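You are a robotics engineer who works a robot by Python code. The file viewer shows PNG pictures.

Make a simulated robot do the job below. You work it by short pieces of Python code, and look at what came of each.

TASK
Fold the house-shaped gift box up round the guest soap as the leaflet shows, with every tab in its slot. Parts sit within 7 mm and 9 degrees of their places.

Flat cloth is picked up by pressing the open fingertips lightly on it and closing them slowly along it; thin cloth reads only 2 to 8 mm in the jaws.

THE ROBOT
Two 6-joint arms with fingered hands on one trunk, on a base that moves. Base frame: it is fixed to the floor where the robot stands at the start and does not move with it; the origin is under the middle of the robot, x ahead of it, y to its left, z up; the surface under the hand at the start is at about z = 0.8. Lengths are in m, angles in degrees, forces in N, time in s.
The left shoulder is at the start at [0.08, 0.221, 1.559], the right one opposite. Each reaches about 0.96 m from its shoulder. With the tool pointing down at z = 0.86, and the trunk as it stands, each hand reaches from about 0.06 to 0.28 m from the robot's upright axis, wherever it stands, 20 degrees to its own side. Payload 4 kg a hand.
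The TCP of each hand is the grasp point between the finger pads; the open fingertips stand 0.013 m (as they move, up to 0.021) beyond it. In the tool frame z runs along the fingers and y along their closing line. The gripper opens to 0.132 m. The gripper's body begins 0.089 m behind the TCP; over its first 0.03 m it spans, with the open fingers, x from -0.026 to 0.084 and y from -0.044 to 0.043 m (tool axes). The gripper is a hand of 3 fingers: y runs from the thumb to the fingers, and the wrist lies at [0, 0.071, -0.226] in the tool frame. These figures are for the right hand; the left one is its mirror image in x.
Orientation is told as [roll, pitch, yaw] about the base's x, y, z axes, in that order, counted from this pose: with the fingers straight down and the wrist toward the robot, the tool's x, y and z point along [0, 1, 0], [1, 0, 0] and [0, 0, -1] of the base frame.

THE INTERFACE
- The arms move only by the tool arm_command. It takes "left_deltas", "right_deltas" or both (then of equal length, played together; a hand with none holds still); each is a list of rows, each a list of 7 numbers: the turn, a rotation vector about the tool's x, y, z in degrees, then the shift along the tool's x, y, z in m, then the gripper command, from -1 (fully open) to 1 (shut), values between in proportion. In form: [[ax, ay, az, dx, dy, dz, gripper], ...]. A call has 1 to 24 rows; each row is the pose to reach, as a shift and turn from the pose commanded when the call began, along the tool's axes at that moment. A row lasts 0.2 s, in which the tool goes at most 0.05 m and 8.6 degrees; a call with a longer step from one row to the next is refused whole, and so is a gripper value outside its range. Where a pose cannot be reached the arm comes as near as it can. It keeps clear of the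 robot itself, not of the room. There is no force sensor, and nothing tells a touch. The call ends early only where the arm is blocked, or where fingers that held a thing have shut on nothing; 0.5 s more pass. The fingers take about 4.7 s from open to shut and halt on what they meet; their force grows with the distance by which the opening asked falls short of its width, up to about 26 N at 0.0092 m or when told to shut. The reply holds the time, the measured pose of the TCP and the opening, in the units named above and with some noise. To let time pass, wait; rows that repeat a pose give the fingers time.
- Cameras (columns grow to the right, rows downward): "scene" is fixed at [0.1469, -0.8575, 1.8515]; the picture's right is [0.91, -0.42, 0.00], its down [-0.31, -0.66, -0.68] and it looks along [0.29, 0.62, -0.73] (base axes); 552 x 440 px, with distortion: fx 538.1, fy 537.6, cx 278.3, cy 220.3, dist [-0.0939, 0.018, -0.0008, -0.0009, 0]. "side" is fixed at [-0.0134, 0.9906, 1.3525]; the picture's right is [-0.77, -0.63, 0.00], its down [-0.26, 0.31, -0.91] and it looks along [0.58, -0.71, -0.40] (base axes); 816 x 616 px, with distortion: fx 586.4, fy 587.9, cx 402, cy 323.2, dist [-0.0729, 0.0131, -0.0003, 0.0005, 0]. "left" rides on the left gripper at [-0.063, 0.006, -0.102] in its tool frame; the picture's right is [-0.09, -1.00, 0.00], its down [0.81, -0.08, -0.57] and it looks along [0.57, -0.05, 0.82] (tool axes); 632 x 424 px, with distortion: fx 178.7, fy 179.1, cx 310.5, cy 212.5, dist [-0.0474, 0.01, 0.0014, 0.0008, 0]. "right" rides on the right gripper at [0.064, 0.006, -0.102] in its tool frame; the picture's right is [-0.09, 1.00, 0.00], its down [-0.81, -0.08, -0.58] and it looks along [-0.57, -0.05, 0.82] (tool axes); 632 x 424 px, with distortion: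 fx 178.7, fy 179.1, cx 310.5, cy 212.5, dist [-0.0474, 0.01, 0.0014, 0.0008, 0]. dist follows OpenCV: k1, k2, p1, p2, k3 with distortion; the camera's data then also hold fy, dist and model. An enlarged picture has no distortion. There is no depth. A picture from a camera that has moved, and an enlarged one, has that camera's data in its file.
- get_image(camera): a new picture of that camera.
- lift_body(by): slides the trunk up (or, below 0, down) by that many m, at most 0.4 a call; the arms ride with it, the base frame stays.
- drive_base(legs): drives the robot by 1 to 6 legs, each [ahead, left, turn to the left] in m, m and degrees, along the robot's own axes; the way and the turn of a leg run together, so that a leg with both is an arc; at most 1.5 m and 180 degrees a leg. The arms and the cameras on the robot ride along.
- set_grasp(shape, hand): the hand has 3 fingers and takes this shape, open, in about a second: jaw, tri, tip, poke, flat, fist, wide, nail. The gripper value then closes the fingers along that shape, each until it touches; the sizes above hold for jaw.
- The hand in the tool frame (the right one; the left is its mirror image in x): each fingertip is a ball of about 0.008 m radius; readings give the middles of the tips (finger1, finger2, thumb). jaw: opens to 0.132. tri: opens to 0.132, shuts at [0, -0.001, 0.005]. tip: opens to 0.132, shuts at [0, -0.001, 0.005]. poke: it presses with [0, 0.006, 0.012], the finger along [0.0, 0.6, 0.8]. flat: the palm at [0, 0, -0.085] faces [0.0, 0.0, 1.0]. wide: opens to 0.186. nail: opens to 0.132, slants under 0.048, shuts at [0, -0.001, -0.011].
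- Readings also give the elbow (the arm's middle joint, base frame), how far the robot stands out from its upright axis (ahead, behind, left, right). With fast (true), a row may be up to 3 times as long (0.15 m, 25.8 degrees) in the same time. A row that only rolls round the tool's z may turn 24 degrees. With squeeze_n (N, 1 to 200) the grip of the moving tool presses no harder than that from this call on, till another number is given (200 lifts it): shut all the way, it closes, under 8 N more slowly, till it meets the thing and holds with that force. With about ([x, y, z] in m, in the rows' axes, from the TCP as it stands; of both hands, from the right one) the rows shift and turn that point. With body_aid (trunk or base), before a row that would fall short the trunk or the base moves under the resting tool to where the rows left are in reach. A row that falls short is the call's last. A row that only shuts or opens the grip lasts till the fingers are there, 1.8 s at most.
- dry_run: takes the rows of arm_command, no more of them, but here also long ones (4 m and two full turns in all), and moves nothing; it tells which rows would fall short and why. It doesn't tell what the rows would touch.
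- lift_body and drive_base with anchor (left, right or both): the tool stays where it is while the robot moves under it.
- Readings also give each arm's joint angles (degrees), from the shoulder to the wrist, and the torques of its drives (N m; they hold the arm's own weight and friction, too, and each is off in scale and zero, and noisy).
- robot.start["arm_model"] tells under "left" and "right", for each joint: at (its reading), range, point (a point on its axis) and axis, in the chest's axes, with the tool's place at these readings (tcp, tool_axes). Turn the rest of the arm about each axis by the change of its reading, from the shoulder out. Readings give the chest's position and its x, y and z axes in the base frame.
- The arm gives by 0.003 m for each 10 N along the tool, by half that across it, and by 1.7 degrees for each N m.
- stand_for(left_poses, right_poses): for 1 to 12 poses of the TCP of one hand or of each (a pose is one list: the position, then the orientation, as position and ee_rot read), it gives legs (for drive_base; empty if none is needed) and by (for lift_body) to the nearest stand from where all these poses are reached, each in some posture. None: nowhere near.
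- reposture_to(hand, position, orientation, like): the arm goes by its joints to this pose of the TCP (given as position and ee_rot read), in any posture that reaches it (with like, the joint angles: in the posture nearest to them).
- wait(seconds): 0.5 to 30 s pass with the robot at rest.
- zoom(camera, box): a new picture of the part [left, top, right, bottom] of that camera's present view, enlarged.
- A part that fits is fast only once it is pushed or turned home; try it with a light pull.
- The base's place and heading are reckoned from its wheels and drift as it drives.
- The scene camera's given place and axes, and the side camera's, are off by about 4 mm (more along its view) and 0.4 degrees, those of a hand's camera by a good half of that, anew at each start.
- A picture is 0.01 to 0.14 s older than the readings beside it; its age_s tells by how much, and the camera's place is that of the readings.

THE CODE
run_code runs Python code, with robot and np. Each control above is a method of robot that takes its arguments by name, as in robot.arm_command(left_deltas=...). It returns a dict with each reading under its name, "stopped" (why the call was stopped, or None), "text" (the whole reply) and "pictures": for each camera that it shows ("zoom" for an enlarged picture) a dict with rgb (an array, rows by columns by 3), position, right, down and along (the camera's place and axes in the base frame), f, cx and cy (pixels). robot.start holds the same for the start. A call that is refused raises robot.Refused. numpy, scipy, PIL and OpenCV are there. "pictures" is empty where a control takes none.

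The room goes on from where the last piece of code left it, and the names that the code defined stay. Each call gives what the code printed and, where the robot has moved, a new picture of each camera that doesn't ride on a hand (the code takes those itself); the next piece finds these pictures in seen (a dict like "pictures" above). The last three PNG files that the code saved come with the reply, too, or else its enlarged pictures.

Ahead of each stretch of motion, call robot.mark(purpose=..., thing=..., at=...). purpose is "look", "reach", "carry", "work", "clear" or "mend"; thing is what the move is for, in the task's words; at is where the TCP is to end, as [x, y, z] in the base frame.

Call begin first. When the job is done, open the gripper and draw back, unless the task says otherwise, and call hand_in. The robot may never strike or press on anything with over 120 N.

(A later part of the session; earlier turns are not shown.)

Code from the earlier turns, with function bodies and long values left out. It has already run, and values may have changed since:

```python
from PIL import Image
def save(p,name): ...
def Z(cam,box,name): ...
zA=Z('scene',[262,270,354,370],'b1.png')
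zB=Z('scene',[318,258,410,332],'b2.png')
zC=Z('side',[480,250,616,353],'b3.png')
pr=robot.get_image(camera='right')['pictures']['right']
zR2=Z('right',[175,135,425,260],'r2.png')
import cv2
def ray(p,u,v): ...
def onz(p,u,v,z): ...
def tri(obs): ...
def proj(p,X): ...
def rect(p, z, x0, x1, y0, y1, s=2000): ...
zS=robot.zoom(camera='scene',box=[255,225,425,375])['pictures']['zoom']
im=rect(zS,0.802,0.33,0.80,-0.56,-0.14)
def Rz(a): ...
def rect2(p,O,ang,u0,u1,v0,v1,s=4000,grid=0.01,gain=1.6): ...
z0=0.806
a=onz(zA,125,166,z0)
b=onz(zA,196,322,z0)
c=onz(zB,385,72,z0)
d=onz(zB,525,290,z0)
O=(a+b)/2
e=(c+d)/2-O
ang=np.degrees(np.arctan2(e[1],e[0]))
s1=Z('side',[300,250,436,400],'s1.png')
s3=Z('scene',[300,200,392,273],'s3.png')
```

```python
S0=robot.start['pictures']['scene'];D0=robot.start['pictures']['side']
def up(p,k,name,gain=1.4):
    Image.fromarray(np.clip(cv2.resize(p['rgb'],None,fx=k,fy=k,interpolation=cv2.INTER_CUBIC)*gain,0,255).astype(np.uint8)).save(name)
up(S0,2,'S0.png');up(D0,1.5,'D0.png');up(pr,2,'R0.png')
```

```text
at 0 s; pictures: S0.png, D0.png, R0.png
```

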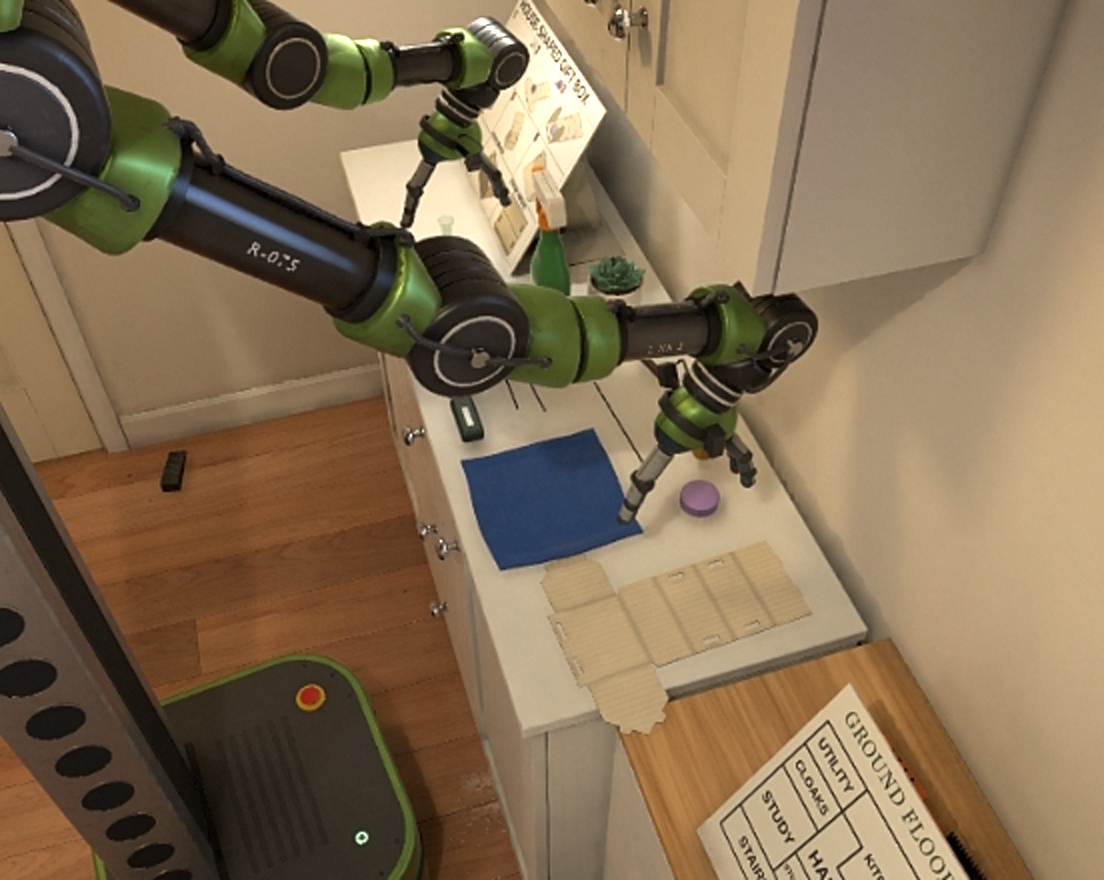

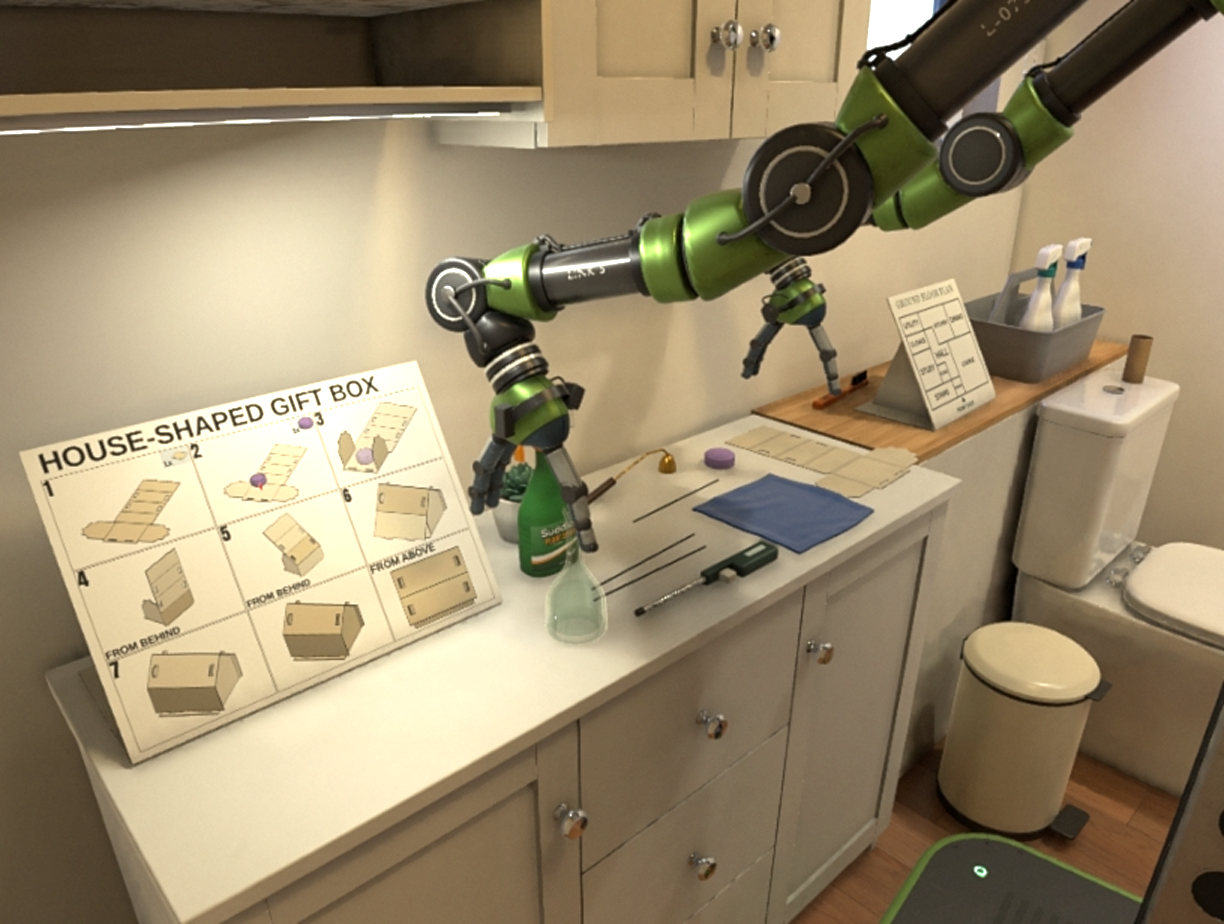

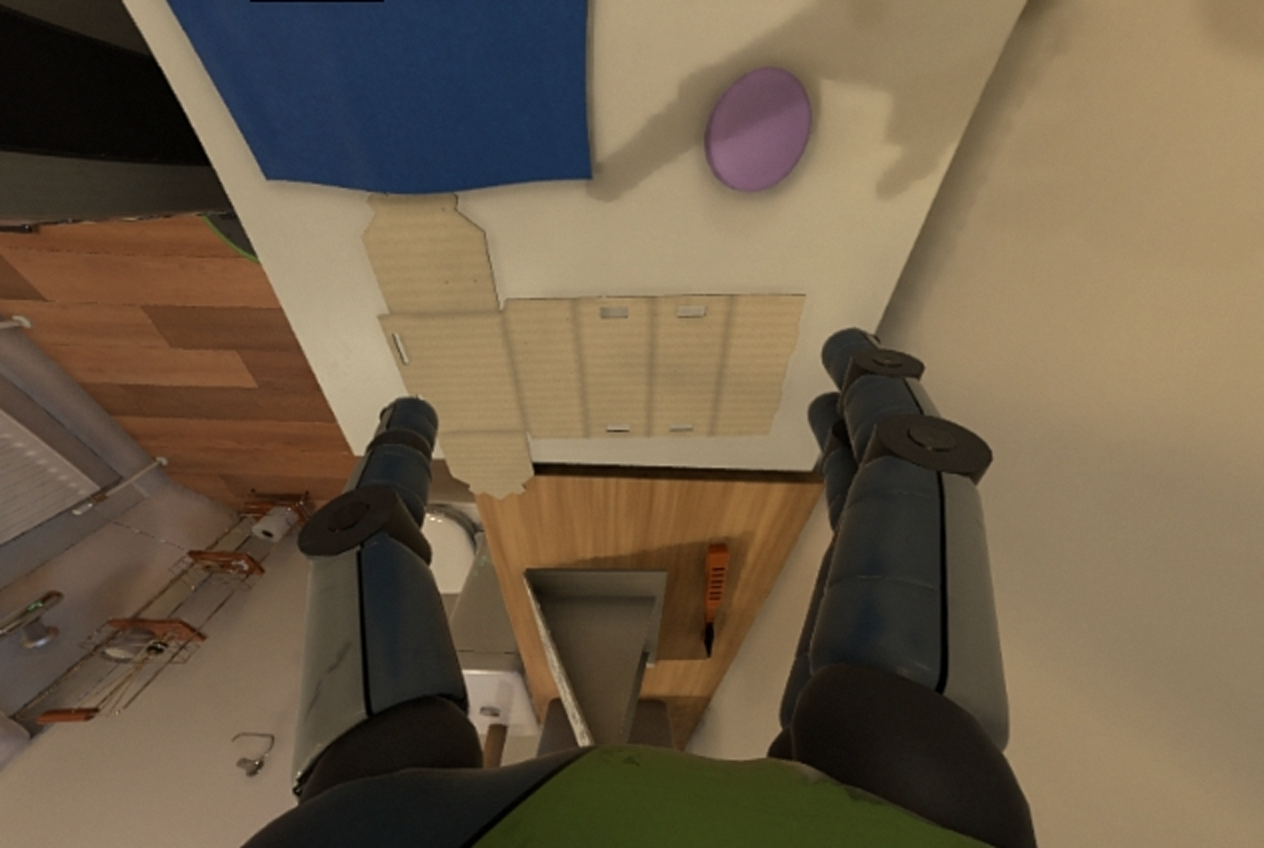

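```python
def Sx(u,v): return (S0,(u-.5)/2,(v-.5)/2)
def Dx(u,v): return (D0,(u-.25)/1.5,(v-.25)/1.5)
def Rx(u,v): return (pr,(u-.5)/2,(v-.5)/2)
print('counter front right',tri([Sx(524,728),Dx(961,481),Rx(355,456)]))
print('counter back right',tri([Sx(865,632),Dx(755,415),Rx(815,470)]))
print('counter front left',tri([Sx(341,153),Dx(185,922)]))
print('ledge back left',tri([Sx(890,640),Dx(752,411)]))
print('ledge front left',tri([Sx(621,735),Rx(477,495)]))
print('sign top left',tri([Sx(850,684),Dx(888,296)]))
print('sign bottom left',tri([Sx(697,830),Dx(935,428),Rx(525,570)]))
print('sign base back',tri([Dx(856,409),Rx(667,572)]))
print('cloth corners',tri([Sx(499,569),Dx(873,509),Rx(267,180)]),tri([Sx(643,530),Dx(769,474),Rx(591,178)]),tri([Sx(462,461),Dx(798,551)]),tri([Sx(593,430),Dx(695,509)]))
print('soap top',tri([(s3,297,286),Dx(719,454)]))
print('snuffer',onz(*Dx(667,470),0.805))
print('funnel top',tri([Sx(446,218),Dx(565,470)]), onz(*Dx(577,625),0.805))
print('bottle',onz(*Dx(548,562),0.805), tri([Sx(550,232),Dx(546,452)]))
print('leaflet top right',tri([Sx(606,110),Dx(415,361)]),'bot right',tri([Sx(511,272),Dx(501,601)]))
print('cab knob',tri([Sx(618,22),Dx(771,38)]))
print('cab door gap bottom',tri([Sx(627,122),Dx(732,137)]))
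print('bin floor',onz(*Dx(1000,835),0),onz(*Dx(940,785),0),onz(*Dx(1085,822),0.02),onz(*Dx(1060,838),0.02), 'toilet base',onz(*Dx(1080,760),0),onz(*Dx(1180,795),0))
print('base corner',tri([Sx(362,838),Dx(980,871)]), tri([Sx(311,695)]*1+[Sx(311,695.1)]) if 0 else '')
for z in (1.25,1.28,1.3,1.33): print('cab corner',onz(*Sx(757,294),z),onz(*Sx(980,255),z))
```

```text
counter front right (array([ 0.3481, -0.3371,  0.8045]), [2.0, 1.7, 0.4])
counter back right (array([ 0.7564, -0.3924,  0.8054]), [2.0, 3.3, 4.7])
counter front left (array([0.5083, 0.8431, 0.8022]), [0.2, 0.2])
ledge back left (array([ 0.7735, -0.4154,  0.805 ]), [0.8, 0.8])
ledge front left (array([ 0.4424, -0.3909,  0.8066]), [3.0, 3.0])
sign top left (array([ 0.5793, -0.5326,  1.0321]), [0.1, 0.1])
sign bottom left (array([ 0.459 , -0.5177,  0.8113]), [0.5, 4.6, 4.5])
sign base back (array([ 0.6216, -0.5426,  0.8055]), [3.8, 3.8])
cloth corners (array([ 0.407 , -0.1354,  0.811 ]), [0.5, 0.4, 0.5]) (array([ 0.5894, -0.1552,  0.8105]), [0.9, 0.4, 0.6]) (array([0.4311, 0.0461, 0.8101]), [0.6, 0.6]) (array([0.6093, 0.0237, 0.8098]), [0.8, 0.8])
soap top (array([ 0.6758, -0.1455,  0.8244]), [0.8, 0.8])
snuffer [ 0.7296 -0.0767  0.805 ]
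funnel top (array([0.5474, 0.3505, 0.9799]), [17.5, 17.5]) [0.546  0.3552 0.805 ]
bottle [0.6712 0.2675 0.805 ] (array([0.6629, 0.2711, 0.9575]), [3.1, 3.1])
leaflet top right (array([0.7896, 0.359 , 1.0694]), [0.4, 0.4]) bot right (array([0.6432, 0.3804, 0.8116]), [1.1, 1.1])
cab knob (array([ 0.579 , -0.0572,  1.4233]), [1.7, 1.7])
cab door gap bottom (array([ 0.6092, -0.0303,  1.3054]), [4.7, 4.7])
bin floor [ 0.1908 -0.5285  0.    ] [ 0.341  -0.5945  0.    ] [ 0.0586 -0.6489  0.02  ] [ 0.0885 -0.5718  0.02  ] toilet base [ 0.1155 -0.8695  0.    ] [-0.0889 -0.8846  0.    ]
base corner (array([ 0.1541, -0.1363,  0.2645]), [1.9, 1.9]) 
cab corner [ 0.6194 -0.2605  1.25  ] [ 0.8424 -0.2983  1.25  ]
cab corner [ 0.5958 -0.2903  1.28  ] [ 0.8077 -0.3262  1.28  ]
cab corner [ 0.5801 -0.3101  1.3   ] [ 0.7845 -0.3448  1.3   ]
cab corner [ 0.5565 -0.3399  1.33  ] [ 0.7499 -0.3727  1.33  ]
at 0 s; pictures: none, as the robot has not moved
```

```python
from scipy.spatial.transform import Rotation as Rot, Slerp
from scipy.optimize import least_squares
AM=robot.start['arm_model']
R00=np.array([[0,1,0],[1,0,0],[0,0,-1.]]).T
def rpy2R(r): return Rot.from_euler('xyz',r,degrees=True).as_matrix()@R00
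def R2rpy(R): return Rot.from_matrix(R@R00.T).as_euler('xyz',degrees=True)
ST={'r':robot.start}
def chest(st=None):
    st=st or ST['r'];return np.array(st['chest position']),np.array(st['chest axes']).T
def rotv(a,t):
    K=np.array([[0,-a[2],a[1]],[a[2],0,-a[0]],[-a[1],a[0],0]]);return np.eye(3)+np.sin(t)*K+(1-np.cos(t))*K@K
def fk(h,q,ch=None):
    m=AM[h];cp,cR=ch or chest()
    R=np.eye(3);t=np.zeros(3);pts=[]
    for i in range(7):
        p=np.array(m['point'][i]);pts.append(R@p+t)
        if i==2: continue
        a=np.array(m['axis'][i]);a/=np.linalg.norm(a)
        Ri=rotv(a,np.radians(q[i]-m['at'][i]))
        t=t+R@(p-Ri@p);R=R@Ri
    return cR@(R@np.array(m['tcp'])+t)+cp, cR@R@np.array(m['tool_axes']).T, np.array(pts)@cR.T+cp
IDX=[0,1,3,4,5,6]
def ik(h,P,R,q0,ch=None):
    rg=np.array(AM[h]['range'])[IDX]
    def full(x):
        q=np.zeros(7);q[IDX]=x;return q
    def f(x):
        p,r,_=fk(h,full(x),ch);return np.r_[(p-P)*1000,np.degrees(Rot.from_matrix(r@R.T).as_rotvec())*3]
    s=least_squares(f,np.clip(np.array(q0,float)[IDX],rg[:,0]+.1,rg[:,1]-.1),bounds=(rg[:,0],rg[:,1]),max_nfev=60)
    return full(s.x),np.linalg.norm(s.fun)
for h in ('left','right'):
    p,r,pts=fk(h,robot.start[h+'_joint angles']);print(p,R2rpy(r),robot.start[h+'_position'])
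def Rt(yaw,tilt=0,side=0):
    # yaw about vertical; tilt: fingers swing toward tool +y ; side: fingers swing toward tool +x
    return Rz(yaw)@R00@Rot.from_euler('x',-tilt,degrees=True).as_matrix()@Rot.from_euler('y',side,degrees=True).as_matrix()
print(Rt(0,20),R2rpy(Rt(0,20)))
def B(u,v,w=0): return O+Rz(ang)@np.array([u,v,w])/1000
tests=[('right','soap',np.array([.676,-.1455,.818]),Rt(-70)),('right','soap t',np.array([.676,-.1455,.818]),Rt(-45)),('right','place',B(47,0,14),Rt(-45)),('right','place0',B(47,0,14),Rt(-4)),
('right','nail g',B(20,-90,10),Rt(-4,20)),('right','nail tip',B(47,-110,10),Rt(86,20)),('right','hold',B(47,0,30),Rt(-4,50)),('right','hold roll',B(47,0,30),Rt(-94,0,60)),('right','nail strip',B(130,-40,10),Rt(86,20)),
('left','hold',B(110,0,10),Rt(-70,30)),('left','nail g',B(20,90,10),Rt(-4,20)),('left','nail tip',B(47,110,10),Rt(-94,20)),('left','strip',B(130,40,10),Rt(-94,20)),('left','holdfront',B(47,0,30),Rt(-10,50)),('left','holdroll',B(47,0,30),Rt(80,0,-60))]
cp,cR=chest()
for dy,dz in [(0,-.15),(0,-.25),(-.2,-.25)]:
    print('---',dy,dz)
    ch=(cp+[0,dy,dz],cR)
    for h,n,P,R in tests:
        q,e=ik(h,P,R,robot.start[h+'_joint angles'],ch);print(h,n,q.round(0),round(e,1),'elbow',fk(h,q,ch)[2][3].round(2),'wrist',fk(h,q,ch)[2][5].round(2))
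```

```text
[0.5655 0.3991 0.9461] [ 0.0614 -0.095   0.0689] [0.5683, 0.3986, 0.9433]
[ 0.5971 -0.2209  0.9459] [-0.0024 -0.0918 -0.    ] [0.6006, -0.2211, 0.9429]
[[ 0.      0.9397  0.342 ]
 [ 1.      0.      0.    ]
 [ 0.      0.342  -0.9397]] [  0. -20.   0.]
--- 0 -0.15
right soap [ -1.  50.   0.  19.  38. -86.  62.] 0.0 elbow [ 0.39 -0.22  1.2 ] wrist [ 0.7  -0.21  1.04]
right soap t [ -2.  54.   0.  12.  28. -92.  42.] 13.1 elbow [ 0.41 -0.21  1.22] wrist [ 0.71 -0.2   1.05]
right place [  11.    5.    0.   91.   25. -115.   44.] 42.8 elbow [ 0.15 -0.23  1.04] wrist [ 0.48 -0.3   1.03]
right place0 [   7.   52.    0.    2.   -2. -114.   -3.] 73.7 elbow [ 0.4  -0.26  1.21] wrist [ 0.65 -0.29  0.98]
right nail g [  22.   -2.    0.  101.   -6. -115.  -20.] 8.7 elbow [ 0.1  -0.23  1.03] wrist [ 0.42 -0.36  1.05]
right nail tip [  24.    6.    0.   92.  -19.  -91. -111.] 0.0 elbow [ 0.15 -0.25  1.04] wrist [ 0.47 -0.39  1.05]
right hold [  9. -17.   0. 112.   1. -86.  -5.] 0.0 elbow [ 0.01 -0.21  1.04] wrist [ 0.35 -0.26  1.04]
right hold roll [ 29. -22.   0. 102.  70. -67.  18.] 0.0 elbow [-0.01 -0.17  1.05] wrist [ 0.28 -0.33  0.95]
right nail strip [  13.   17.    0.   78.  -20.  -92. -100.] 0.0 elbow [ 0.22 -0.25  1.06] wrist [ 0.56 -0.33  1.05]
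left hold [-45.  54.   0.  12.  -4. -74. -23.] 3.6 elbow [ 0.31 -0.01  1.22] wrist [ 0.52 -0.22  1.05]
left nail g [ -48.   26.    0.   64.   14. -104.   45.] 0.0 elbow [0.21 0.07 1.09] wrist [ 0.45 -0.18  1.05]
left nail tip [ -43.   28.    0.   61.  -16. -101.  -53.] 0.0 elbow [0.23 0.08 1.1 ] wrist [ 0.48 -0.15  1.05]
left strip [-43.  55.   0.  12. -16. -76. -45.] 18.2 elbow [ 0.32 -0.    1.23] wrist [ 0.54 -0.21  1.06]
left holdfront [-60.  27.   0.  60.  -8. -80.  51.] 0.0 elbow [0.18 0.04 1.09] wrist [ 0.35 -0.25  1.04]
left holdroll [-61.  12.   0.  67. -29. -13. 141.] 0.0 elbow [0.14 0.12 1.05] wrist [ 0.3  -0.17  0.95]
--- 0 -0.25
right soap [  -1.   41.    0.   54.   39. -106.   78.] 0.0 elbow [ 0.36 -0.22  1.05] wrist [ 0.7  -0.21  1.04]
right soap t [  -2.   48.    0.   41.   31. -115.   54.] 0.0 elbow [ 0.38 -0.21  1.09] wrist [ 0.73 -0.2   1.04]
right place [  11.   58.    0.    2.   22. -115.   41.] 122.7 elbow [ 0.41 -0.28  1.14] wrist [ 0.69 -0.34  0.94]
right place0 [   7.   58.    0.    2.   -2. -115.   -4.] 128.1 elbow [ 0.41 -0.26  1.14] wrist [ 0.69 -0.3   0.93]
right nail g [  23.   58.    0.    2.   -7. -115.  -25.] 162.2 elbow [ 0.39 -0.35  1.14] wrist [ 0.65 -0.46  0.94]
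right nail tip [  24.    9.    0.  105.  -20. -106. -117.] 0.0 elbow [ 0.17 -0.26  0.95] wrist [ 0.47 -0.39  1.05]
right hold [   9.  -15.    0.  127.    1. -103.   -5.] 0.0 elbow [ 0.02 -0.21  0.94] wrist [ 0.35 -0.26  1.04]
right hold roll [ 29. -24.   0. 120.  64. -73.  34.] 0.0 elbow [-0.03 -0.16  0.95] wrist [ 0.28 -0.33  0.95]
right nail strip [  13.   18.    0.   93.  -21. -107. -105.] 0.0 elbow [ 0.23 -0.25  0.97] wrist [ 0.56 -0.33  1.05]
left hold [ -45.   43.    0.   50.   -4. -103.  -25.] 0.0 elbow [0.28 0.02 1.06] wrist [ 0.52 -0.23  1.05]
left nail g [ -48.   24.    0.   82.   15. -115.   51.] 17.8 elbow [0.21 0.08 0.98] wrist [ 0.43 -0.17  1.04]
left nail tip [ -42.   27.    0.   78.  -17. -115.  -58.] 7.9 elbow [0.23 0.08 0.99] wrist [ 0.48 -0.15  1.05]
left strip [-43.  52.   0.  35. -16. -99. -52.] 0.0 elbow [0.31 0.   1.11] wrist [ 0.56 -0.23  1.05]
left holdfront [-60.  26.   0.  77.  -8. -97.  49.] 0.0 elbow [0.18 0.05 0.99] wrist [ 0.35 -0.25  1.04]
left holdroll [-61.  10.   0.  87. -13. -30. 124.] 0.0 elbow [0.13 0.13 0.95] wrist [ 0.3  -0.17  0.95]
--- -0.2 -0.25
right soap [-19.  51.   0.  36.  40. -88.  87.] 0.0 elbow [ 0.38 -0.32  1.1 ] wrist [ 0.7  -0.21  1.04]
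right soap t [-19.  63.   0.  12.  35. -92.  60.] 7.6 elbow [ 0.41 -0.31  1.17] wrist [ 0.71 -0.2   1.05]
right place [ -12.   60.    0.    2.   35. -115.   58.] 113.1 elbow [ 0.42 -0.35  1.15] wrist [ 0.69 -0.29  0.96]
right place0 [ -19.   59.    0.    2.   15. -115.   28.] 109.1 elbow [ 0.4  -0.31  1.15] wrist [ 0.67 -0.22  0.95]
right nail g [ -12.   57.    0.    2.    5. -115.   23.] 174.6 elbow [ 0.41 -0.35  1.14] wrist [ 0.67 -0.3   0.92]
right nail tip [  -4.    3.    0.  112.  -22. -115.  -92.] 5.2 elbow [ 0.14 -0.42  0.94] wrist [ 0.46 -0.39  1.05]
right hold [ -31.   -8.    0.  122.   -6. -105.   33.] 0.0 elbow [ 0.07 -0.43  0.93] wrist [ 0.35 -0.26  1.04]
right hold roll [-25. -26.   0. 121.  27. -31.  81.] 0.0 elbow [-0.03 -0.48  0.96] wrist [ 0.28 -0.33  0.95]
right nail strip [ -11.   18.    0.   93.  -21. -115.  -83.] 0.0 elbow [ 0.23 -0.39  0.96] wrist [ 0.56 -0.33  1.05]
left hold [ -29.   20.    0.   88.   -7. -115.  -43.] 3.2 elbow [ 0.23 -0.06  0.97] wrist [ 0.52 -0.23  1.04]
left nail g [ -30.   -1.    0.  113.    9. -115.   30.] 46.6 elbow [0.11 0.01 0.93] wrist [ 0.39 -0.16  1.02]
left nail tip [ -23.   10.    0.  104.  -21. -115.  -81.] 11.0 elbow [ 0.17 -0.02  0.95] wrist [ 0.48 -0.14  1.05]
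left strip [ -27.   27.    0.   79.  -20. -113.  -74.] 0.0 elbow [ 0.26 -0.07  0.99] wrist [ 0.56 -0.23  1.05]
left holdfront [ -45.    2.    0.  111.   -6. -105.   33.] 0.0 elbow [ 0.12 -0.02  0.94] wrist [ 0.35 -0.25  1.04]
left holdroll [-41. -15.   0. 113.  22. -33.  86.] 0.0 elbow [0.04 0.06 0.94] wrist [ 0.3  -0.17  0.95]
at 0 s; pictures: none, as the robot has not moved
```

```python
def stance(dx,dy,th,dz):
    cp,cR=chest(robot.start);return (Rz(th)@cp+[dx,dy,dz],Rz(th)@cR)
def ik2(h,P,R,ch):
    best=None
    for q0 in ([0,20,0,70,0,-80,0],[0,20,0,70,0,-80,90],[0,20,0,70,0,-80,-90]):
        q,e=ik(h,P,R,q0,ch)
        if best is None or e<best[1]: best=(q,e)
        if e<0.3: break
    return best
def marg(h,q,e):
    if e>0.3: return -e
    rg=np.array(AM[h]['range']);m=np.minimum(q-rg[:,0],rg[:,1]-q);m[3]=min(m[3],q[3]-22);return m[IDX].min()
tests=[('right','place',B(47,0,14),Rt(-100)),('right','nail tip',B(47,-115,10),Rt(86,15)),('right','nail tip end',B(47,-30,70),Rt(86,25)),('right','hold roll',B(47,0,30),Rt(-94,0,55)),
('left','hold',B(110,0,10),Rt(-94,35)),('left','nail tip',B(47,100,10),Rt(-94,15)),('left','nail tip end',B(47,15,70),Rt(-94,25)),('left','strip',B(130,25,10),Rt(-94,15)),('left','peg',B(130,25,60),Rt(-94,50)),('left','peg2',B(30,25,80),Rt(-94,45)),
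('right','soap',np.array([.676,-.1455,.818]),Rt(-100)),('left','soap',np.array([.676,-.1455,.818]),Rt(-110)),('left','place',B(47,0,14),Rt(-110))]
print([t[0][0]+':'+t[1] for t in tests])
for dx,dy,th in [(0,0,0),(0,0,-12),(0,-.1,0),(0,-.18,0),(-.02,-.15,-8)]:
    for dz in (-.08,-.12,-.16,-.2):
        ch=stance(dx,dy,th,dz)
        print(dx,dy,th,dz,[int(marg(h,*ik2(h,P,R,ch))) for h,n,P,R in tests])
for uv in [(320,655),(360,690),(415,830),(410,870),(165,700),(95,860)]: print(onz(*Sx(*uv),0.26))
```

```text
['r:place', 'r:nail tip', 'r:nail tip end', 'r:hold roll', 'l:hold', 'l:nail tip', 'l:nail tip end', 'l:strip', 'l:peg', 'l:peg2', 'r:soap', 'l:soap', 'l:place']
0 0 0 -0.08 [23, 35, 21, 48, -34, 8, 15, -56, -5, 31, -4, -78, -50]
0 0 0 -0.12 [18, 29, 15, 45, -16, 18, 17, -41, 12, 24, 14, -63, -35]
0 0 0 -0.16 [13, 23, 8, 41, -2, 10, 10, -27, 25, 17, 27, -50, -23]
0 0 0 -0.2 [8, 17, 2, 33, 14, 3, 3, -16, 26, 11, 30, -38, -11]
0 0 -12 -0.08 [26, 36, 22, 53, -5, 19, 17, -29, 24, 27, -32, -50, -27]
0 0 -12 -0.12 [21, 29, 16, 51, 13, 11, 10, -14, 34, 20, -16, -35, -13]
0 0 -12 -0.16 [16, 23, 9, 45, 27, 4, 4, -1, 27, 14, -2, -22, 0]
0 0 -12 -0.2 [11, 17, 3, 38, 20, -4, -6, 14, 20, 8, 13, -11, 7]
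0 -0.1 0 -0.08 [32, 29, 17, 44, 3, 20, 16, -18, 25, 25, -10, -47, -7]
0 -0.1 0 -0.12 [27, 23, 11, 42, 22, 13, 10, -3, 32, 19, 7, -32, 10]
0 -0.1 0 -0.16 [22, 17, 4, 38, 25, 6, 3, 13, 25, 12, 23, -18, 11]
0 -0.1 0 -0.2 [16, 11, -4, 31, 18, 0, -7, 12, 18, 6, 32, -7, 4]
0 -0.18 0 -0.08 [40, 24, 14, 46, 27, 19, 14, 9, 35, 23, -21, -27, 20]
0 -0.18 0 -0.12 [34, 18, 8, 43, 28, 13, 7, 22, 28, 16, -5, -12, 13]
0 -0.18 0 -0.16 [29, 12, 2, 39, 21, 7, 1, 14, 21, 10, 11, -1, 7]
0 -0.18 0 -0.2 [24, 6, -12, 32, 14, 1, -13, 8, 14, 3, 24, 17, 2]
-0.02 -0.15 -8 -0.08 [38, 27, 17, 52, 27, 19, 13, 9, 35, 23, -48, -26, 19]
-0.02 -0.15 -8 -0.12 [33, 20, 10, 50, 28, 12, 7, 21, 28, 16, -31, -10, 12]
-0.02 -0.15 -8 -0.16 [28, 14, 4, 44, 21, 6, 1, 14, 21, 10, -16, 1, 6]
-0.02 -0.15 -8 -0.2 [23, 9, -4, 37, 14, 0, -14, 7, 14, 3, -4, 18, 1]
[0.1929 0.2071 0.26  ]
[0.2344 0.1131 0.26  ]
[ 0.2342 -0.1554  0.26  ]
[ 0.2056 -0.2112  0.26  ]
[-0.0719  0.2297  0.26  ]
[-0.2289 -0.0029  0.26  ]
at 0 s; pictures: none, as the robot has not moved
```

```python
from scipy.interpolate import CubicSpline, PchipInterpolator
from scipy.spatial.transform import RotationSpline
CMD={h:[np.array(robot.start[h+'_position']),rpy2R(robot.start[h+'_ee_rot']),-1.0] for h in ('left','right')}
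def G(w,full=0.132): return float(np.clip(1-2*w/full,-1,1))
def path(h,wps,n=None,v=0.03,w=6.0,ease=True):
    # wps: list of (P,R,g); returns n poses on a smooth path
    P=[CMD[h][0]];R=[CMD[h][1]];g=[CMD[h][2]]
    for p,r,gg in wps:
        P.append(np.array(p,float) if p is not None else P[-1]);R.append(r if r is not None else R[-1]);g.append(gg if gg is not None else g[-1])
    d=[max(np.linalg.norm(P[i+1]-P[i])/v,np.degrees(Rot.from_matrix(R[i+1]@R[i].T).magnitude())/w,abs(g[i+1]-g[i])/0.085,1e-3) for i in range(len(wps))]
    s=np.r_[0,np.cumsum(d)]
    if n is None: n=max(2,int(np.ceil(s[-1]*(1.2 if ease else 1))))
    t=np.arange(1,n+1)/n
    if ease:
        a=0.2;vm=1/(1-a);t=np.where(t<a,vm*t*t/(2*a),np.where(t>1-a,1-vm*(1-t)**2/(2*a),vm*(t-a/2)))
    t=np.clip(t*s[-1],0,s[-1])
    Ps=PchipInterpolator(s,np.array(P))(t)
    Rs=Slerp(s,Rot.from_matrix(np.array(R)))(t).as_matrix()
    gs=np.interp(t,s,g)
    return [(Ps[i],Rs[i],float(gs[i])) for i in range(n)]
def rows(h,ps):
    P0,R0,_=CMD[h]
    return [[float(x) for x in np.r_[np.degrees(Rot.from_matrix(R0.T@R).as_rotvec()),R0.T@(P-P0),g]] for P,R,g in ps]
def show(r,hs=('left','right')):
    for h in hs:
        e=(np.array(r[h+'_position'])-CMD[h][0])*1000
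        print(h,r[h+'_position'],r[h+'_ee_rot'],'w',r[h+'_gripper_width'],'err mm',e.round(1),'deg',round(np.degrees(Rot.from_matrix(rpy2R(r[h+'_ee_rot'])@CMD[h][1].T).magnitude()),2),'\n   q',r[h+'_joint angles'],'tq',r[h+'_joint torques'],'\n   tips',r[h+'_fingertips'])
    print('t',r['time_s'],'stopped',r['stopped'],'chest',r['chest position'])
def go(L=None,R=None,quiet=False,**kw):
    n=len(L or R);k=int(np.ceil(n/24));m=int(np.ceil(n/k))
    for i in range(0,n,m):
        a={}
        if L:a['left_deltas']=rows('left',L[i:i+m])
        if R:a['right_deltas']=rows('right',R[i:i+m])
        r=robot.arm_command(**a,**kw);ST['r']=r
        if L:CMD['left']=list(L[i:i+m][-1])
        if R:CMD['right']=list(R[i:i+m][-1])
        if r['stopped']:
            print(r['text']);break
    if not quiet or r['stopped']: show(r,[h for h,x in (('left',L),('right',R)) if x])
    return r
def check(h,ps,ch=None,every=3,q=None):
    q=ST['r'][h+'_joint angles'] if q is None else q
    for i,(P,R,g) in enumerate(ps):
        q,e=ik(h,P,R,q,ch)
        if i%every==0 or i==len(ps)-1 or e>0.5: print(h,i,P.round(3),q.round(0),'err',round(e,1),'wrist',fk(h,q,ch)[2][5].round(2),'elbow',fk(h,q,ch)[2][3].round(2))
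    return q
# soap size
for uv in [(238,287),(356,290),(295,241),(300,333)]: print(onz(s3,*uv,0.8244))
print('bottom',onz(s3,300,353,0.8045))
print('stick end',onz(*Sx(641,460),0.806),onz(*Dx(718,481),0.806))
print(robot.get_image(camera='right').keys())
SOAP=np.array([0.6758,-0.1455,0.8145])
pR=path('right',[([0.62,-0.20,0.948],Rt(30,6),G(0.115)),([SOAP[0],SOAP[1],0.965],Rt(100),G(0.072))],n=24)
pL=path('left',[([0.53,0.40,1.0],Rt(-5,18),G(0.12)),([0.46,0.30,1.035],Rt(-40,32),G(0.085)),([0.48,0.09,1.04],Rt(-94,30),G(0.03))],n=24)
check('right',pR);check('left',pL)
print(robot.dry_run(left_deltas=rows('left',pL),right_deltas=rows('right',pR))['text'])
```

```text
[ 0.6523 -0.136   0.8244]
[ 0.6962 -0.1583  0.8244]
[ 0.6867 -0.124   0.8244]
[ 0.6632 -0.1686  0.8244]
bottom [ 0.6678 -0.1646  0.8045]
stick end [ 0.6448 -0.0479  0.806 ] [ 0.6414 -0.0893  0.806 ]
dict_keys(['stopped', 'text', 'taken', 'pictures'])
right 0 [ 0.601 -0.221  0.943] [  -0.   41.    0.   33.   -0. -114.   -0.] err 0.0 wrist [ 0.67 -0.22  1.17] elbow [ 0.35 -0.22  1.3 ]
right 3 [ 0.606 -0.215  0.944] [  -1.   39.    0.   36.   -5. -113.   -8.] err 0.0 wrist [ 0.67 -0.21  1.17] elbow [ 0.35 -0.21  1.29]
right 6 [ 0.616 -0.205  0.947] [  -4.   37.    0.   41.  -12. -111.  -21.] err 0.0 wrist [ 0.66 -0.18  1.18] elbow [ 0.34 -0.21  1.28]
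right 9 [ 0.627 -0.193  0.95 ] [  -6.   38.    0.   41.  -19. -107.  -34.] err 0.0 wrist [ 0.66 -0.16  1.18] elbow [ 0.34 -0.19  1.29]
right 12 [ 0.638 -0.181  0.953] [  -8.   39.    0.   38.  -27. -102.  -46.] err 0.0 wrist [ 0.67 -0.13  1.18] elbow [ 0.34 -0.18  1.29]
right 15 [ 0.651 -0.169  0.957] [-11.  40.   0.  37. -32. -96. -58.] err 0.0 wrist [ 0.67 -0.11  1.19] elbow [ 0.35 -0.17  1.3 ]
right 18 [ 0.664 -0.157  0.961] [-13.  41.   0.  36. -37. -89. -69.] err 0.0 wrist [ 0.67 -0.09  1.19] elbow [ 0.35 -0.16  1.3 ]
right 21 [ 0.674 -0.147  0.964] [-14.  41.   0.  36. -40. -84. -77.] err 0.0 wrist [ 0.66 -0.08  1.19] elbow [ 0.35 -0.16  1.3 ]
right 23 [ 0.676 -0.145  0.965] [-14.  41.   0.  36. -40. -83. -79.] err 0.0 wrist [ 0.66 -0.08  1.19] elbow [ 0.35 -0.15  1.3 ]
left 0 [0.567 0.399 0.946] [  18.   37.    0.   40.  -12. -115.  -19.] err 0.0 wrist [0.64 0.4  1.17] elbow [0.33 0.3  1.29]
left 1 [0.563 0.399 0.953] [  18.   35.    0.   44.  -13. -115.  -21.] err 6.9 wrist [0.63 0.4  1.18] elbow [0.32 0.3  1.28]
left 2 [0.557 0.4   0.964] [  19.   29.    0.   56.  -13. -115.  -24.] err 17.2 wrist [0.61 0.4  1.18] elbow [0.29 0.29 1.25]
left 3 [0.548 0.4   0.979] [  20.   21.    0.   71.  -13. -115.  -27.] err 22.0 wrist [0.57 0.4  1.2 ] elbow [0.24 0.28 1.22]
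left 4 [0.536 0.4   0.994] [  21.   16.    0.   83.  -12. -115.  -30.] err 19.9 wrist [0.53 0.4  1.22] elbow [0.21 0.27 1.21]
left 5 [0.524 0.399 1.004] [  23.   12.    0.   89.  -11. -115.  -35.] err 15.4 wrist [0.5  0.4  1.23] elbow [0.19 0.27 1.2 ]
left 6 [0.51  0.391 1.012] [  23.    9.    0.   95.  -11. -115.  -41.] err 13.8 wrist [0.48 0.39 1.24] elbow [0.17 0.26 1.2 ]
left 7 [0.495 0.376 1.02 ] [  24.    6.    0.  100.  -11. -115.  -47.] err 11.7 wrist [0.46 0.39 1.25] elbow [0.15 0.25 1.19]
left 8 [0.481 0.358 1.026] [  23.    3.    0.  105.  -10. -115.  -52.] err 9.0 wrist [0.44 0.37 1.25] elbow [0.13 0.24 1.19]
left 9 [0.47  0.337 1.03 ] [  22.    0.    0.  109.  -10. -115.  -56.] err 5.4 wrist [0.43 0.36 1.26] elbow [0.12 0.23 1.19]
left 10 [0.462 0.315 1.034] [  21.   -2.    0.  111.   -9. -115.  -59.] err 0.9 wrist [0.42 0.35 1.26] elbow [0.11 0.23 1.18]
left 12 [0.46  0.278 1.036] [  16.   -3.    0.  113.   -8. -113.  -66.] err 0.0 wrist [0.42 0.32 1.27] elbow [0.1  0.23 1.18]
left 15 [0.462 0.218 1.038] [   8.   -2.    0.  113.   -9. -113.  -74.] err 0.0 wrist [0.44 0.27 1.27] elbow [0.1  0.22 1.18]
left 18 [0.468 0.152 1.04 ] [  -2.    1.    0.  110.  -10. -112.  -81.] err 0.0 wrist [0.46 0.2  1.27] elbow [0.12 0.22 1.19]
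left 21 [0.478 0.1   1.04 ] [ -10.    5.    0.  105.  -11. -111.  -86.] err 0.0 wrist [0.48 0.15 1.27] elbow [0.15 0.21 1.19]
left 23 [0.48 0.09 1.04] [ -11.    6.    0.  104.  -11. -111.  -87.] err 0.0 wrist [0.48 0.14 1.27] elbow [0.16 0.21 1.19]
left hand would fall short: row 2, 3, 4, 5, 6, 7, 8, 9, 10, 11, 12, 13, 14, 15, 16, 17, 18, 19, 20, 21, 22, 23, 24 (row 2: joint 5 at its end (1 is at the shoulder); short by 0.009 m and 2.0 degrees; another posture of the arm reaches the last pose; with body_aid the robot looks for a place from which the rows are in reach)
left fingertips at the last pose, as now bent (base frame): [[0.461, 0.025, 1.074], [0.485, 0.023, 1.074], [0.482, 0.153, 1.0]]
right fingertips at the last pose, as now bent (base frame): [[0.649, -0.074, 0.962], [0.672, -0.07, 0.962], [0.687, -0.219, 0.962]]
at 0 s; pictures: scene, side
```

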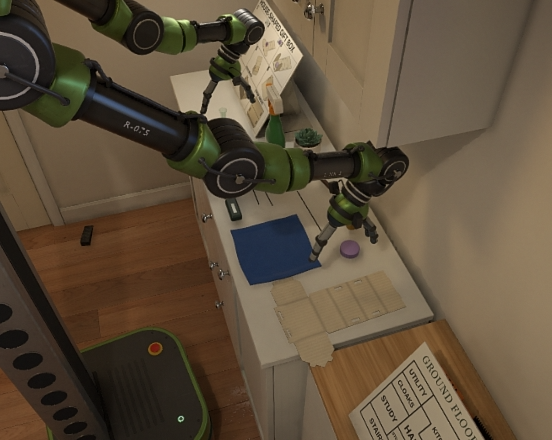

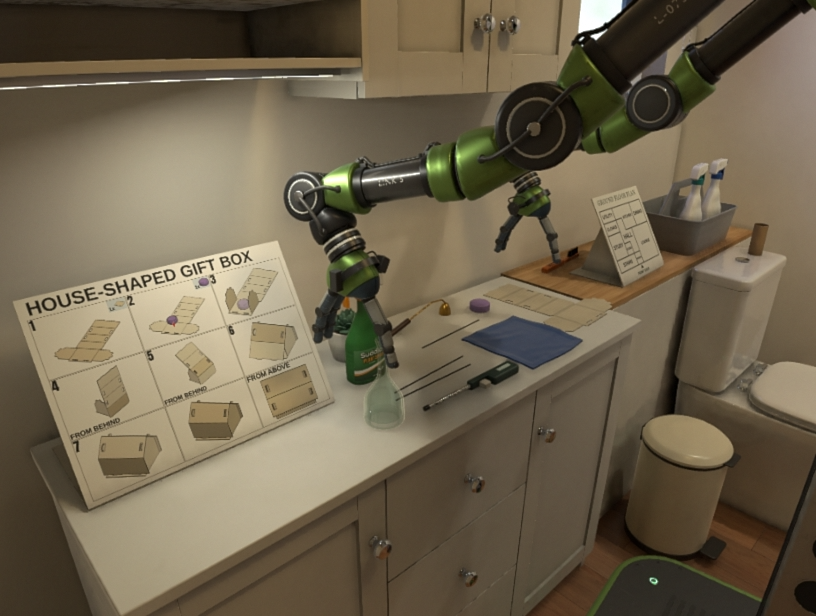

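```python
for z in (0.90,0.92,0.94,0.96): print(z,proj(s1,[0.546,0.355,z]),proj(S0,[0.546,0.355,z])*2)
pL=path('left',[([0.56,0.402,0.965],Rt(-3,18),G(0.125)),([0.52,0.40,1.02],Rt(-15,37),G(0.11)),([0.49,0.30,1.04],Rt(-45,40),G(0.08)),([0.49,0.10,1.04],Rt(-94,32),G(0.03))],n=26)
pR=path('right',[([0.62,-0.20,0.948],Rt(30,7),G(0.115)),([SOAP[0],SOAP[1],0.965],Rt(100),G(0.072))],n=26)
check('left',pL)
for P,R,g in pL[::2]: print((P+R@[0,-0.008-0.033*(1-g),0.005]).round(3),(P+R@[0,0.008+0.033*(1-g),0.005]).round(3))
print(robot.dry_run(left_deltas=rows('left',pL[:24]),right_deltas=rows('right',pR[:24]))['text'])
```

```text
0.9 [[472.9594 476.7345]] [[453.78   251.2238]]
0.92 [[472.3261 432.1971]] [[452.8418 240.0344]]
0.94 [[471.6819 386.8933]] [[451.8884 228.6438]]
0.96 [[471.0265 340.8031]] [[450.9194 217.0474]]
left 0 [0.568 0.399 0.944] [  18.   38.    0.   38.  -12. -114.  -19.] err 0.0 wrist [0.64 0.4  1.17] elbow [0.33 0.3  1.29]
left 3 [0.566 0.401 0.952] [  19.   28.    0.   58.  -11. -115.  -23.] err 0.0 wrist [0.6  0.4  1.19] elbow [0.28 0.29 1.25]
left 6 [0.548 0.402 0.985] [  23.   14.    0.   84.   -8. -111.  -33.] err 0.0 wrist [0.52 0.41 1.22] elbow [0.2  0.27 1.21]
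left 9 [0.515 0.396 1.024] [  29.    5.    0.  101.   -2. -108.  -49.] err 0.0 wrist [0.44 0.42 1.25] elbow [0.14 0.26 1.19]
left 12 [0.494 0.338 1.038] [  26.    1.    0.  107.   -1. -109.  -62.] err 0.0 wrist [0.42 0.39 1.26] elbow [0.12 0.24 1.19]
left 15 [0.49  0.271 1.04 ] [  18.    0.    0.  109.   -1. -109.  -72.] err 0.0 wrist [0.44 0.34 1.26] elbow [0.12 0.23 1.19]
left 18 [0.49  0.205 1.04 ] [   8.    2.    0.  108.   -4. -109.  -79.] err 0.0 wrist [0.46 0.27 1.26] elbow [0.13 0.23 1.19]
left 21 [0.49  0.138 1.04 ] [  -3.    5.    0.  105.   -7. -110.  -85.] err 0.0 wrist [0.48 0.2  1.27] elbow [0.15 0.22 1.19]
left 24 [0.49  0.102 1.04 ] [  -8.    7.    0.  102.   -8. -110.  -88.] err 0.0 wrist [0.49 0.16 1.27] elbow [0.16 0.21 1.19]
left 25 [0.49 0.1  1.04] [  -8.    7.    0.  102.   -8. -110.  -88.] err 0.0 wrist [0.49 0.16 1.27] elbow [0.16 0.21 1.19]
[0.494 0.399 0.938] [0.642 0.399 0.939]
[0.495 0.401 0.936] [0.641 0.399 0.949]
[0.495 0.405 0.937] [0.633 0.399 0.972]
[0.489 0.409 0.952] [0.611 0.394 1.01 ]
[0.475 0.412 0.977] [0.576 0.387 1.05 ]
[0.468 0.4   0.99 ] [0.551 0.362 1.062]
[0.463 0.36  1.001] [0.53  0.312 1.067]
[0.468 0.316 1.006] [0.517 0.263 1.066]
[0.475 0.275 1.011] [0.508 0.219 1.061]
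[0.481 0.229 1.015] [0.501 0.175 1.057]
[0.487 0.18  1.019] [0.494 0.132 1.053]
[0.49  0.14  1.022] [0.49  0.097 1.05 ]
[0.491 0.119 1.023] [0.489 0.08  1.048]
every row is in reach
left fingertips at the last pose, as now bent (base frame): [[0.473, 0.045, 1.077], [0.497, 0.044, 1.077], [0.49, 0.171, 0.998]]
right fingertips at the last pose, as now bent (base frame): [[0.649, -0.075, 0.961], [0.673, -0.072, 0.961], [0.682, -0.221, 0.962]]
at 0 s; pictures: scene, side
```

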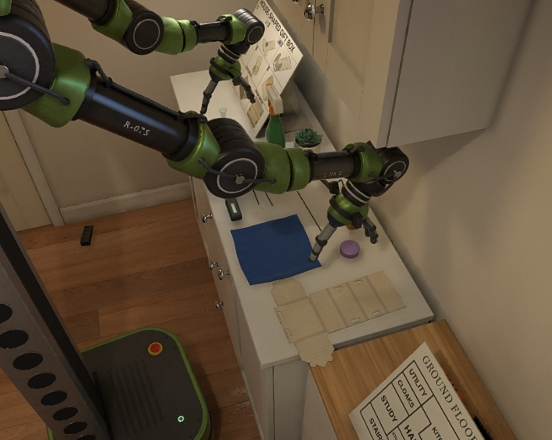

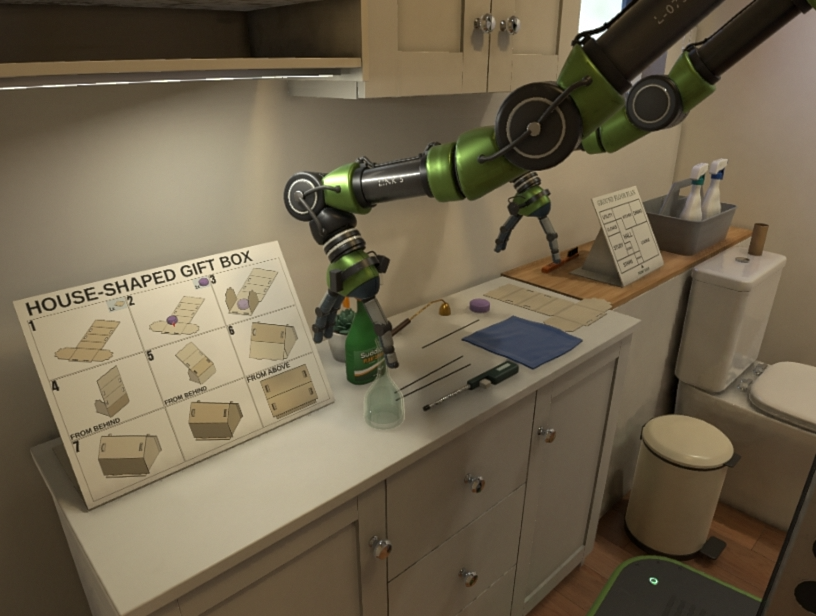

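```python
def maxstep(h,ps):
    a=[tuple(CMD[h])]+ps
    return max(np.linalg.norm(a[i+1][0]-a[i][0]) for i in range(len(ps))),max(np.degrees(Rot.from_matrix(a[i+1][1]@a[i][1].T).magnitude()) for i in range(len(ps)))
pL=path('left',[([0.56,0.402,0.965],Rt(-3,19),G(0.125)),([0.52,0.40,1.02],Rt(-15,37),G(0.11)),([0.49,0.30,1.04],Rt(-45,40),G(0.08)),([0.49,0.10,1.04],Rt(-94,32),G(0.03))],n=24)
pR=path('right',[([0.62,-0.20,0.948],Rt(30,7),G(0.115)),([0.675,-0.146,0.965],Rt(100),G(0.072))],n=24)
print(maxstep('left',pL),maxstep('right',pR))
robot.mark(purpose='reach',thing='guest soap',at=[0.675,-0.146,0.82])
r=robot.set_grasp(shape='nail',hand='left');print(r['left_fingertips'],r['left_gripper_width'])
r=go(pL,pR)
if not r['stopped']:
    r=robot.lift_body(by=-0.105);ST['r']=r;print(r['text'])
```

```text
(np.float64(0.02726832005959444), np.float64(6.589472868562718)) (np.float64(0.006243380984696763), np.float64(5.266699760732144))
[[-0.0111, 0.0744, 0.0052], [0.0117, 0.0736, 0.005], [0.0005, -0.0748, 0.0039]] 0.132
left [0.4863, 0.101, 1.0408] [0.2, -32.1, -94.1] w 0.0301 err mm [-3.7  1.   0.8] deg 0.2 
   q [-8.4, 6.1, 0.0, 103.9, -8.3, -110.1, -88.4] tq [0.48, 7.54, -0.53, 5.91, -0.15, -0.08, 0.01] 
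   tips [[-0.0126, 0.0239, -0.0103], [0.0118, 0.0249, -0.0099], [0.0, -0.0244, -0.0122]]
right [0.6719, -0.1465, 0.9666] [-0.1, 0.0, 99.8] w 0.0725 err mm [-3.1 -0.5  1.6] deg 0.22 
   q [-14.0, 38.7, 0.0, 41.5, -40.0, -85.0, -80.3] tq [0.77, 18.41, -1.3, 7.78, -0.72, -0.25, -0.01] 
   tips [[0.0121, 0.0449, 0.0052], [-0.0125, 0.0441, 0.0048], [0.0003, -0.0449, 0.0044]]
t 7.0 stopped None chest [0.0045, 0.0003, 1.5581]
time_s: 8.7
left_position: [0.4868, 0.1013, 0.9371]
left_ee_rot: [0.2, -32.1, -94.1]
left_gripper_width: 0.0301
left_shape: nail
left_fingertips: [[-0.0126, 0.0239, -0.0103], [0.0118, 0.0249, -0.0099], [0.0, -0.0244, -0.0122]]
left_joint angles: [-8.4, 6.1, 0.0, 104.0, -8.3, -110.3, -88.5]
left_joint torques: [0.73, 7.77, -0.68, 5.82, -0.1, -0.06, 0.09]
left_elbow: [0.1572, 0.2114, 1.0861]
right_position: [0.6719, -0.1461, 0.8618]
right_ee_rot: [-0.1, 0.0, 99.8]
right_gripper_width: 0.0725
right_shape: jaw
right_fingertips: [[0.0121, 0.0449, 0.0052], [-0.0125, 0.0441, 0.0048], [0.0003, -0.0449, 0.0044]]
right_joint angles: [-14.0, 38.6, 0.0, 41.9, -39.9, -85.2, -80.5]
right_joint torques: [0.17, 18.35, -1.31, 8.07, -0.53, -0.2, -0.01]
right_elbow: [0.3342, -0.1577, 1.1846]
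trunk travel left (down, up): [-0.706, 0.134]
robot x, y, heading: [0.0019, -0.0006, -0.1]
stands out: [0.718, 0.29, 0.302, 0.307]
chest position: [0.0044, 0.0002, 1.4528]
chest axes: [[1.0, 0.0, -0.0031], [0.0, 1.0, -0.0002], [0.0031, 0.0002, 1.0]]
at 9 s; pictures: scene, side
```

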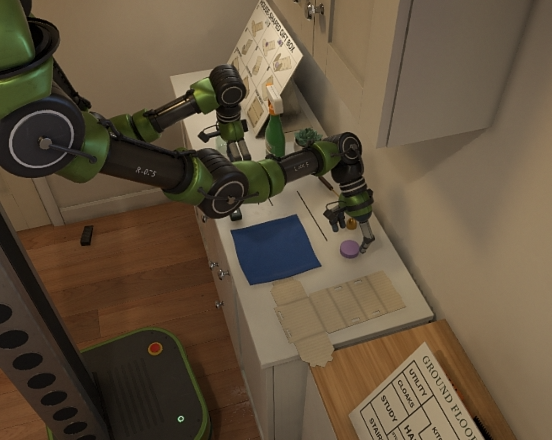

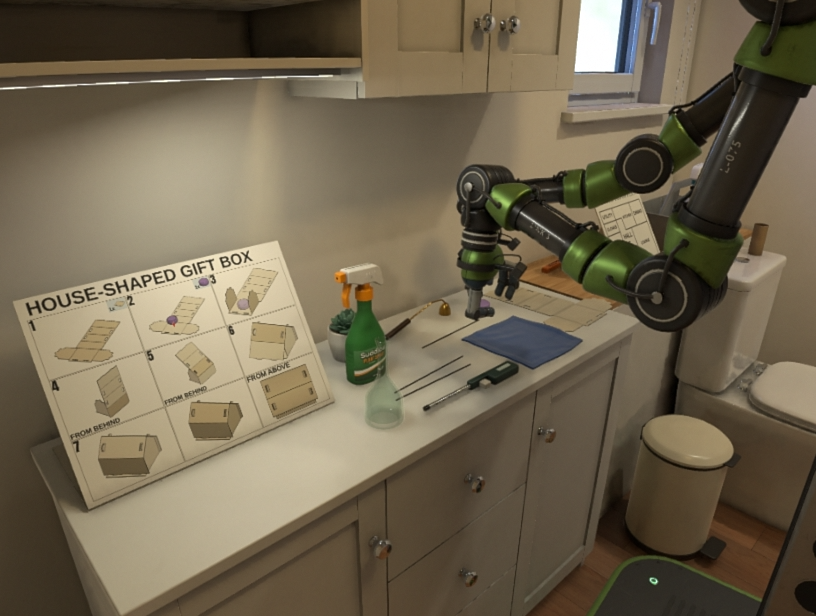

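```python
def sync(h,rot=False):
    r=ST['r'];CMD[h][0]=np.array(r[h+'_position'])
    if rot: CMD[h][1]=rpy2R(r[h+'_ee_rot'])
sync('left');sync('right')
def img(cam): return robot.get_image(camera=cam)['pictures'][cam]
def ZG(cam,box,name,gain=1.7,k=1):
    p=robot.zoom(camera=cam,box=[int(b) for b in box])['pictures']['zoom']
    if name:
        im=(255*np.clip(p['rgb']/255*gain,0,1)**0.8).astype(np.uint8)
        if k!=1: im=cv2.resize(im,None,fx=k,fy=k,interpolation=cv2.INTER_CUBIC)
        Image.fromarray(im).save(name)
    return p
pr1=img('right');up(pr1,1.5,'r.png',1.7)
zl=ZG('left',[180,150,450,330],'l.png',2.2,1.5)
zs=ZG('side',[430,230,566,333],'s.png',2.0)
print(proj(pr1,[0.675,-0.146,0.8245])*1.5)
```

```text
[[466.0393 272.4152]]
at 9 s; pictures: r.png, l.png, s.png
```

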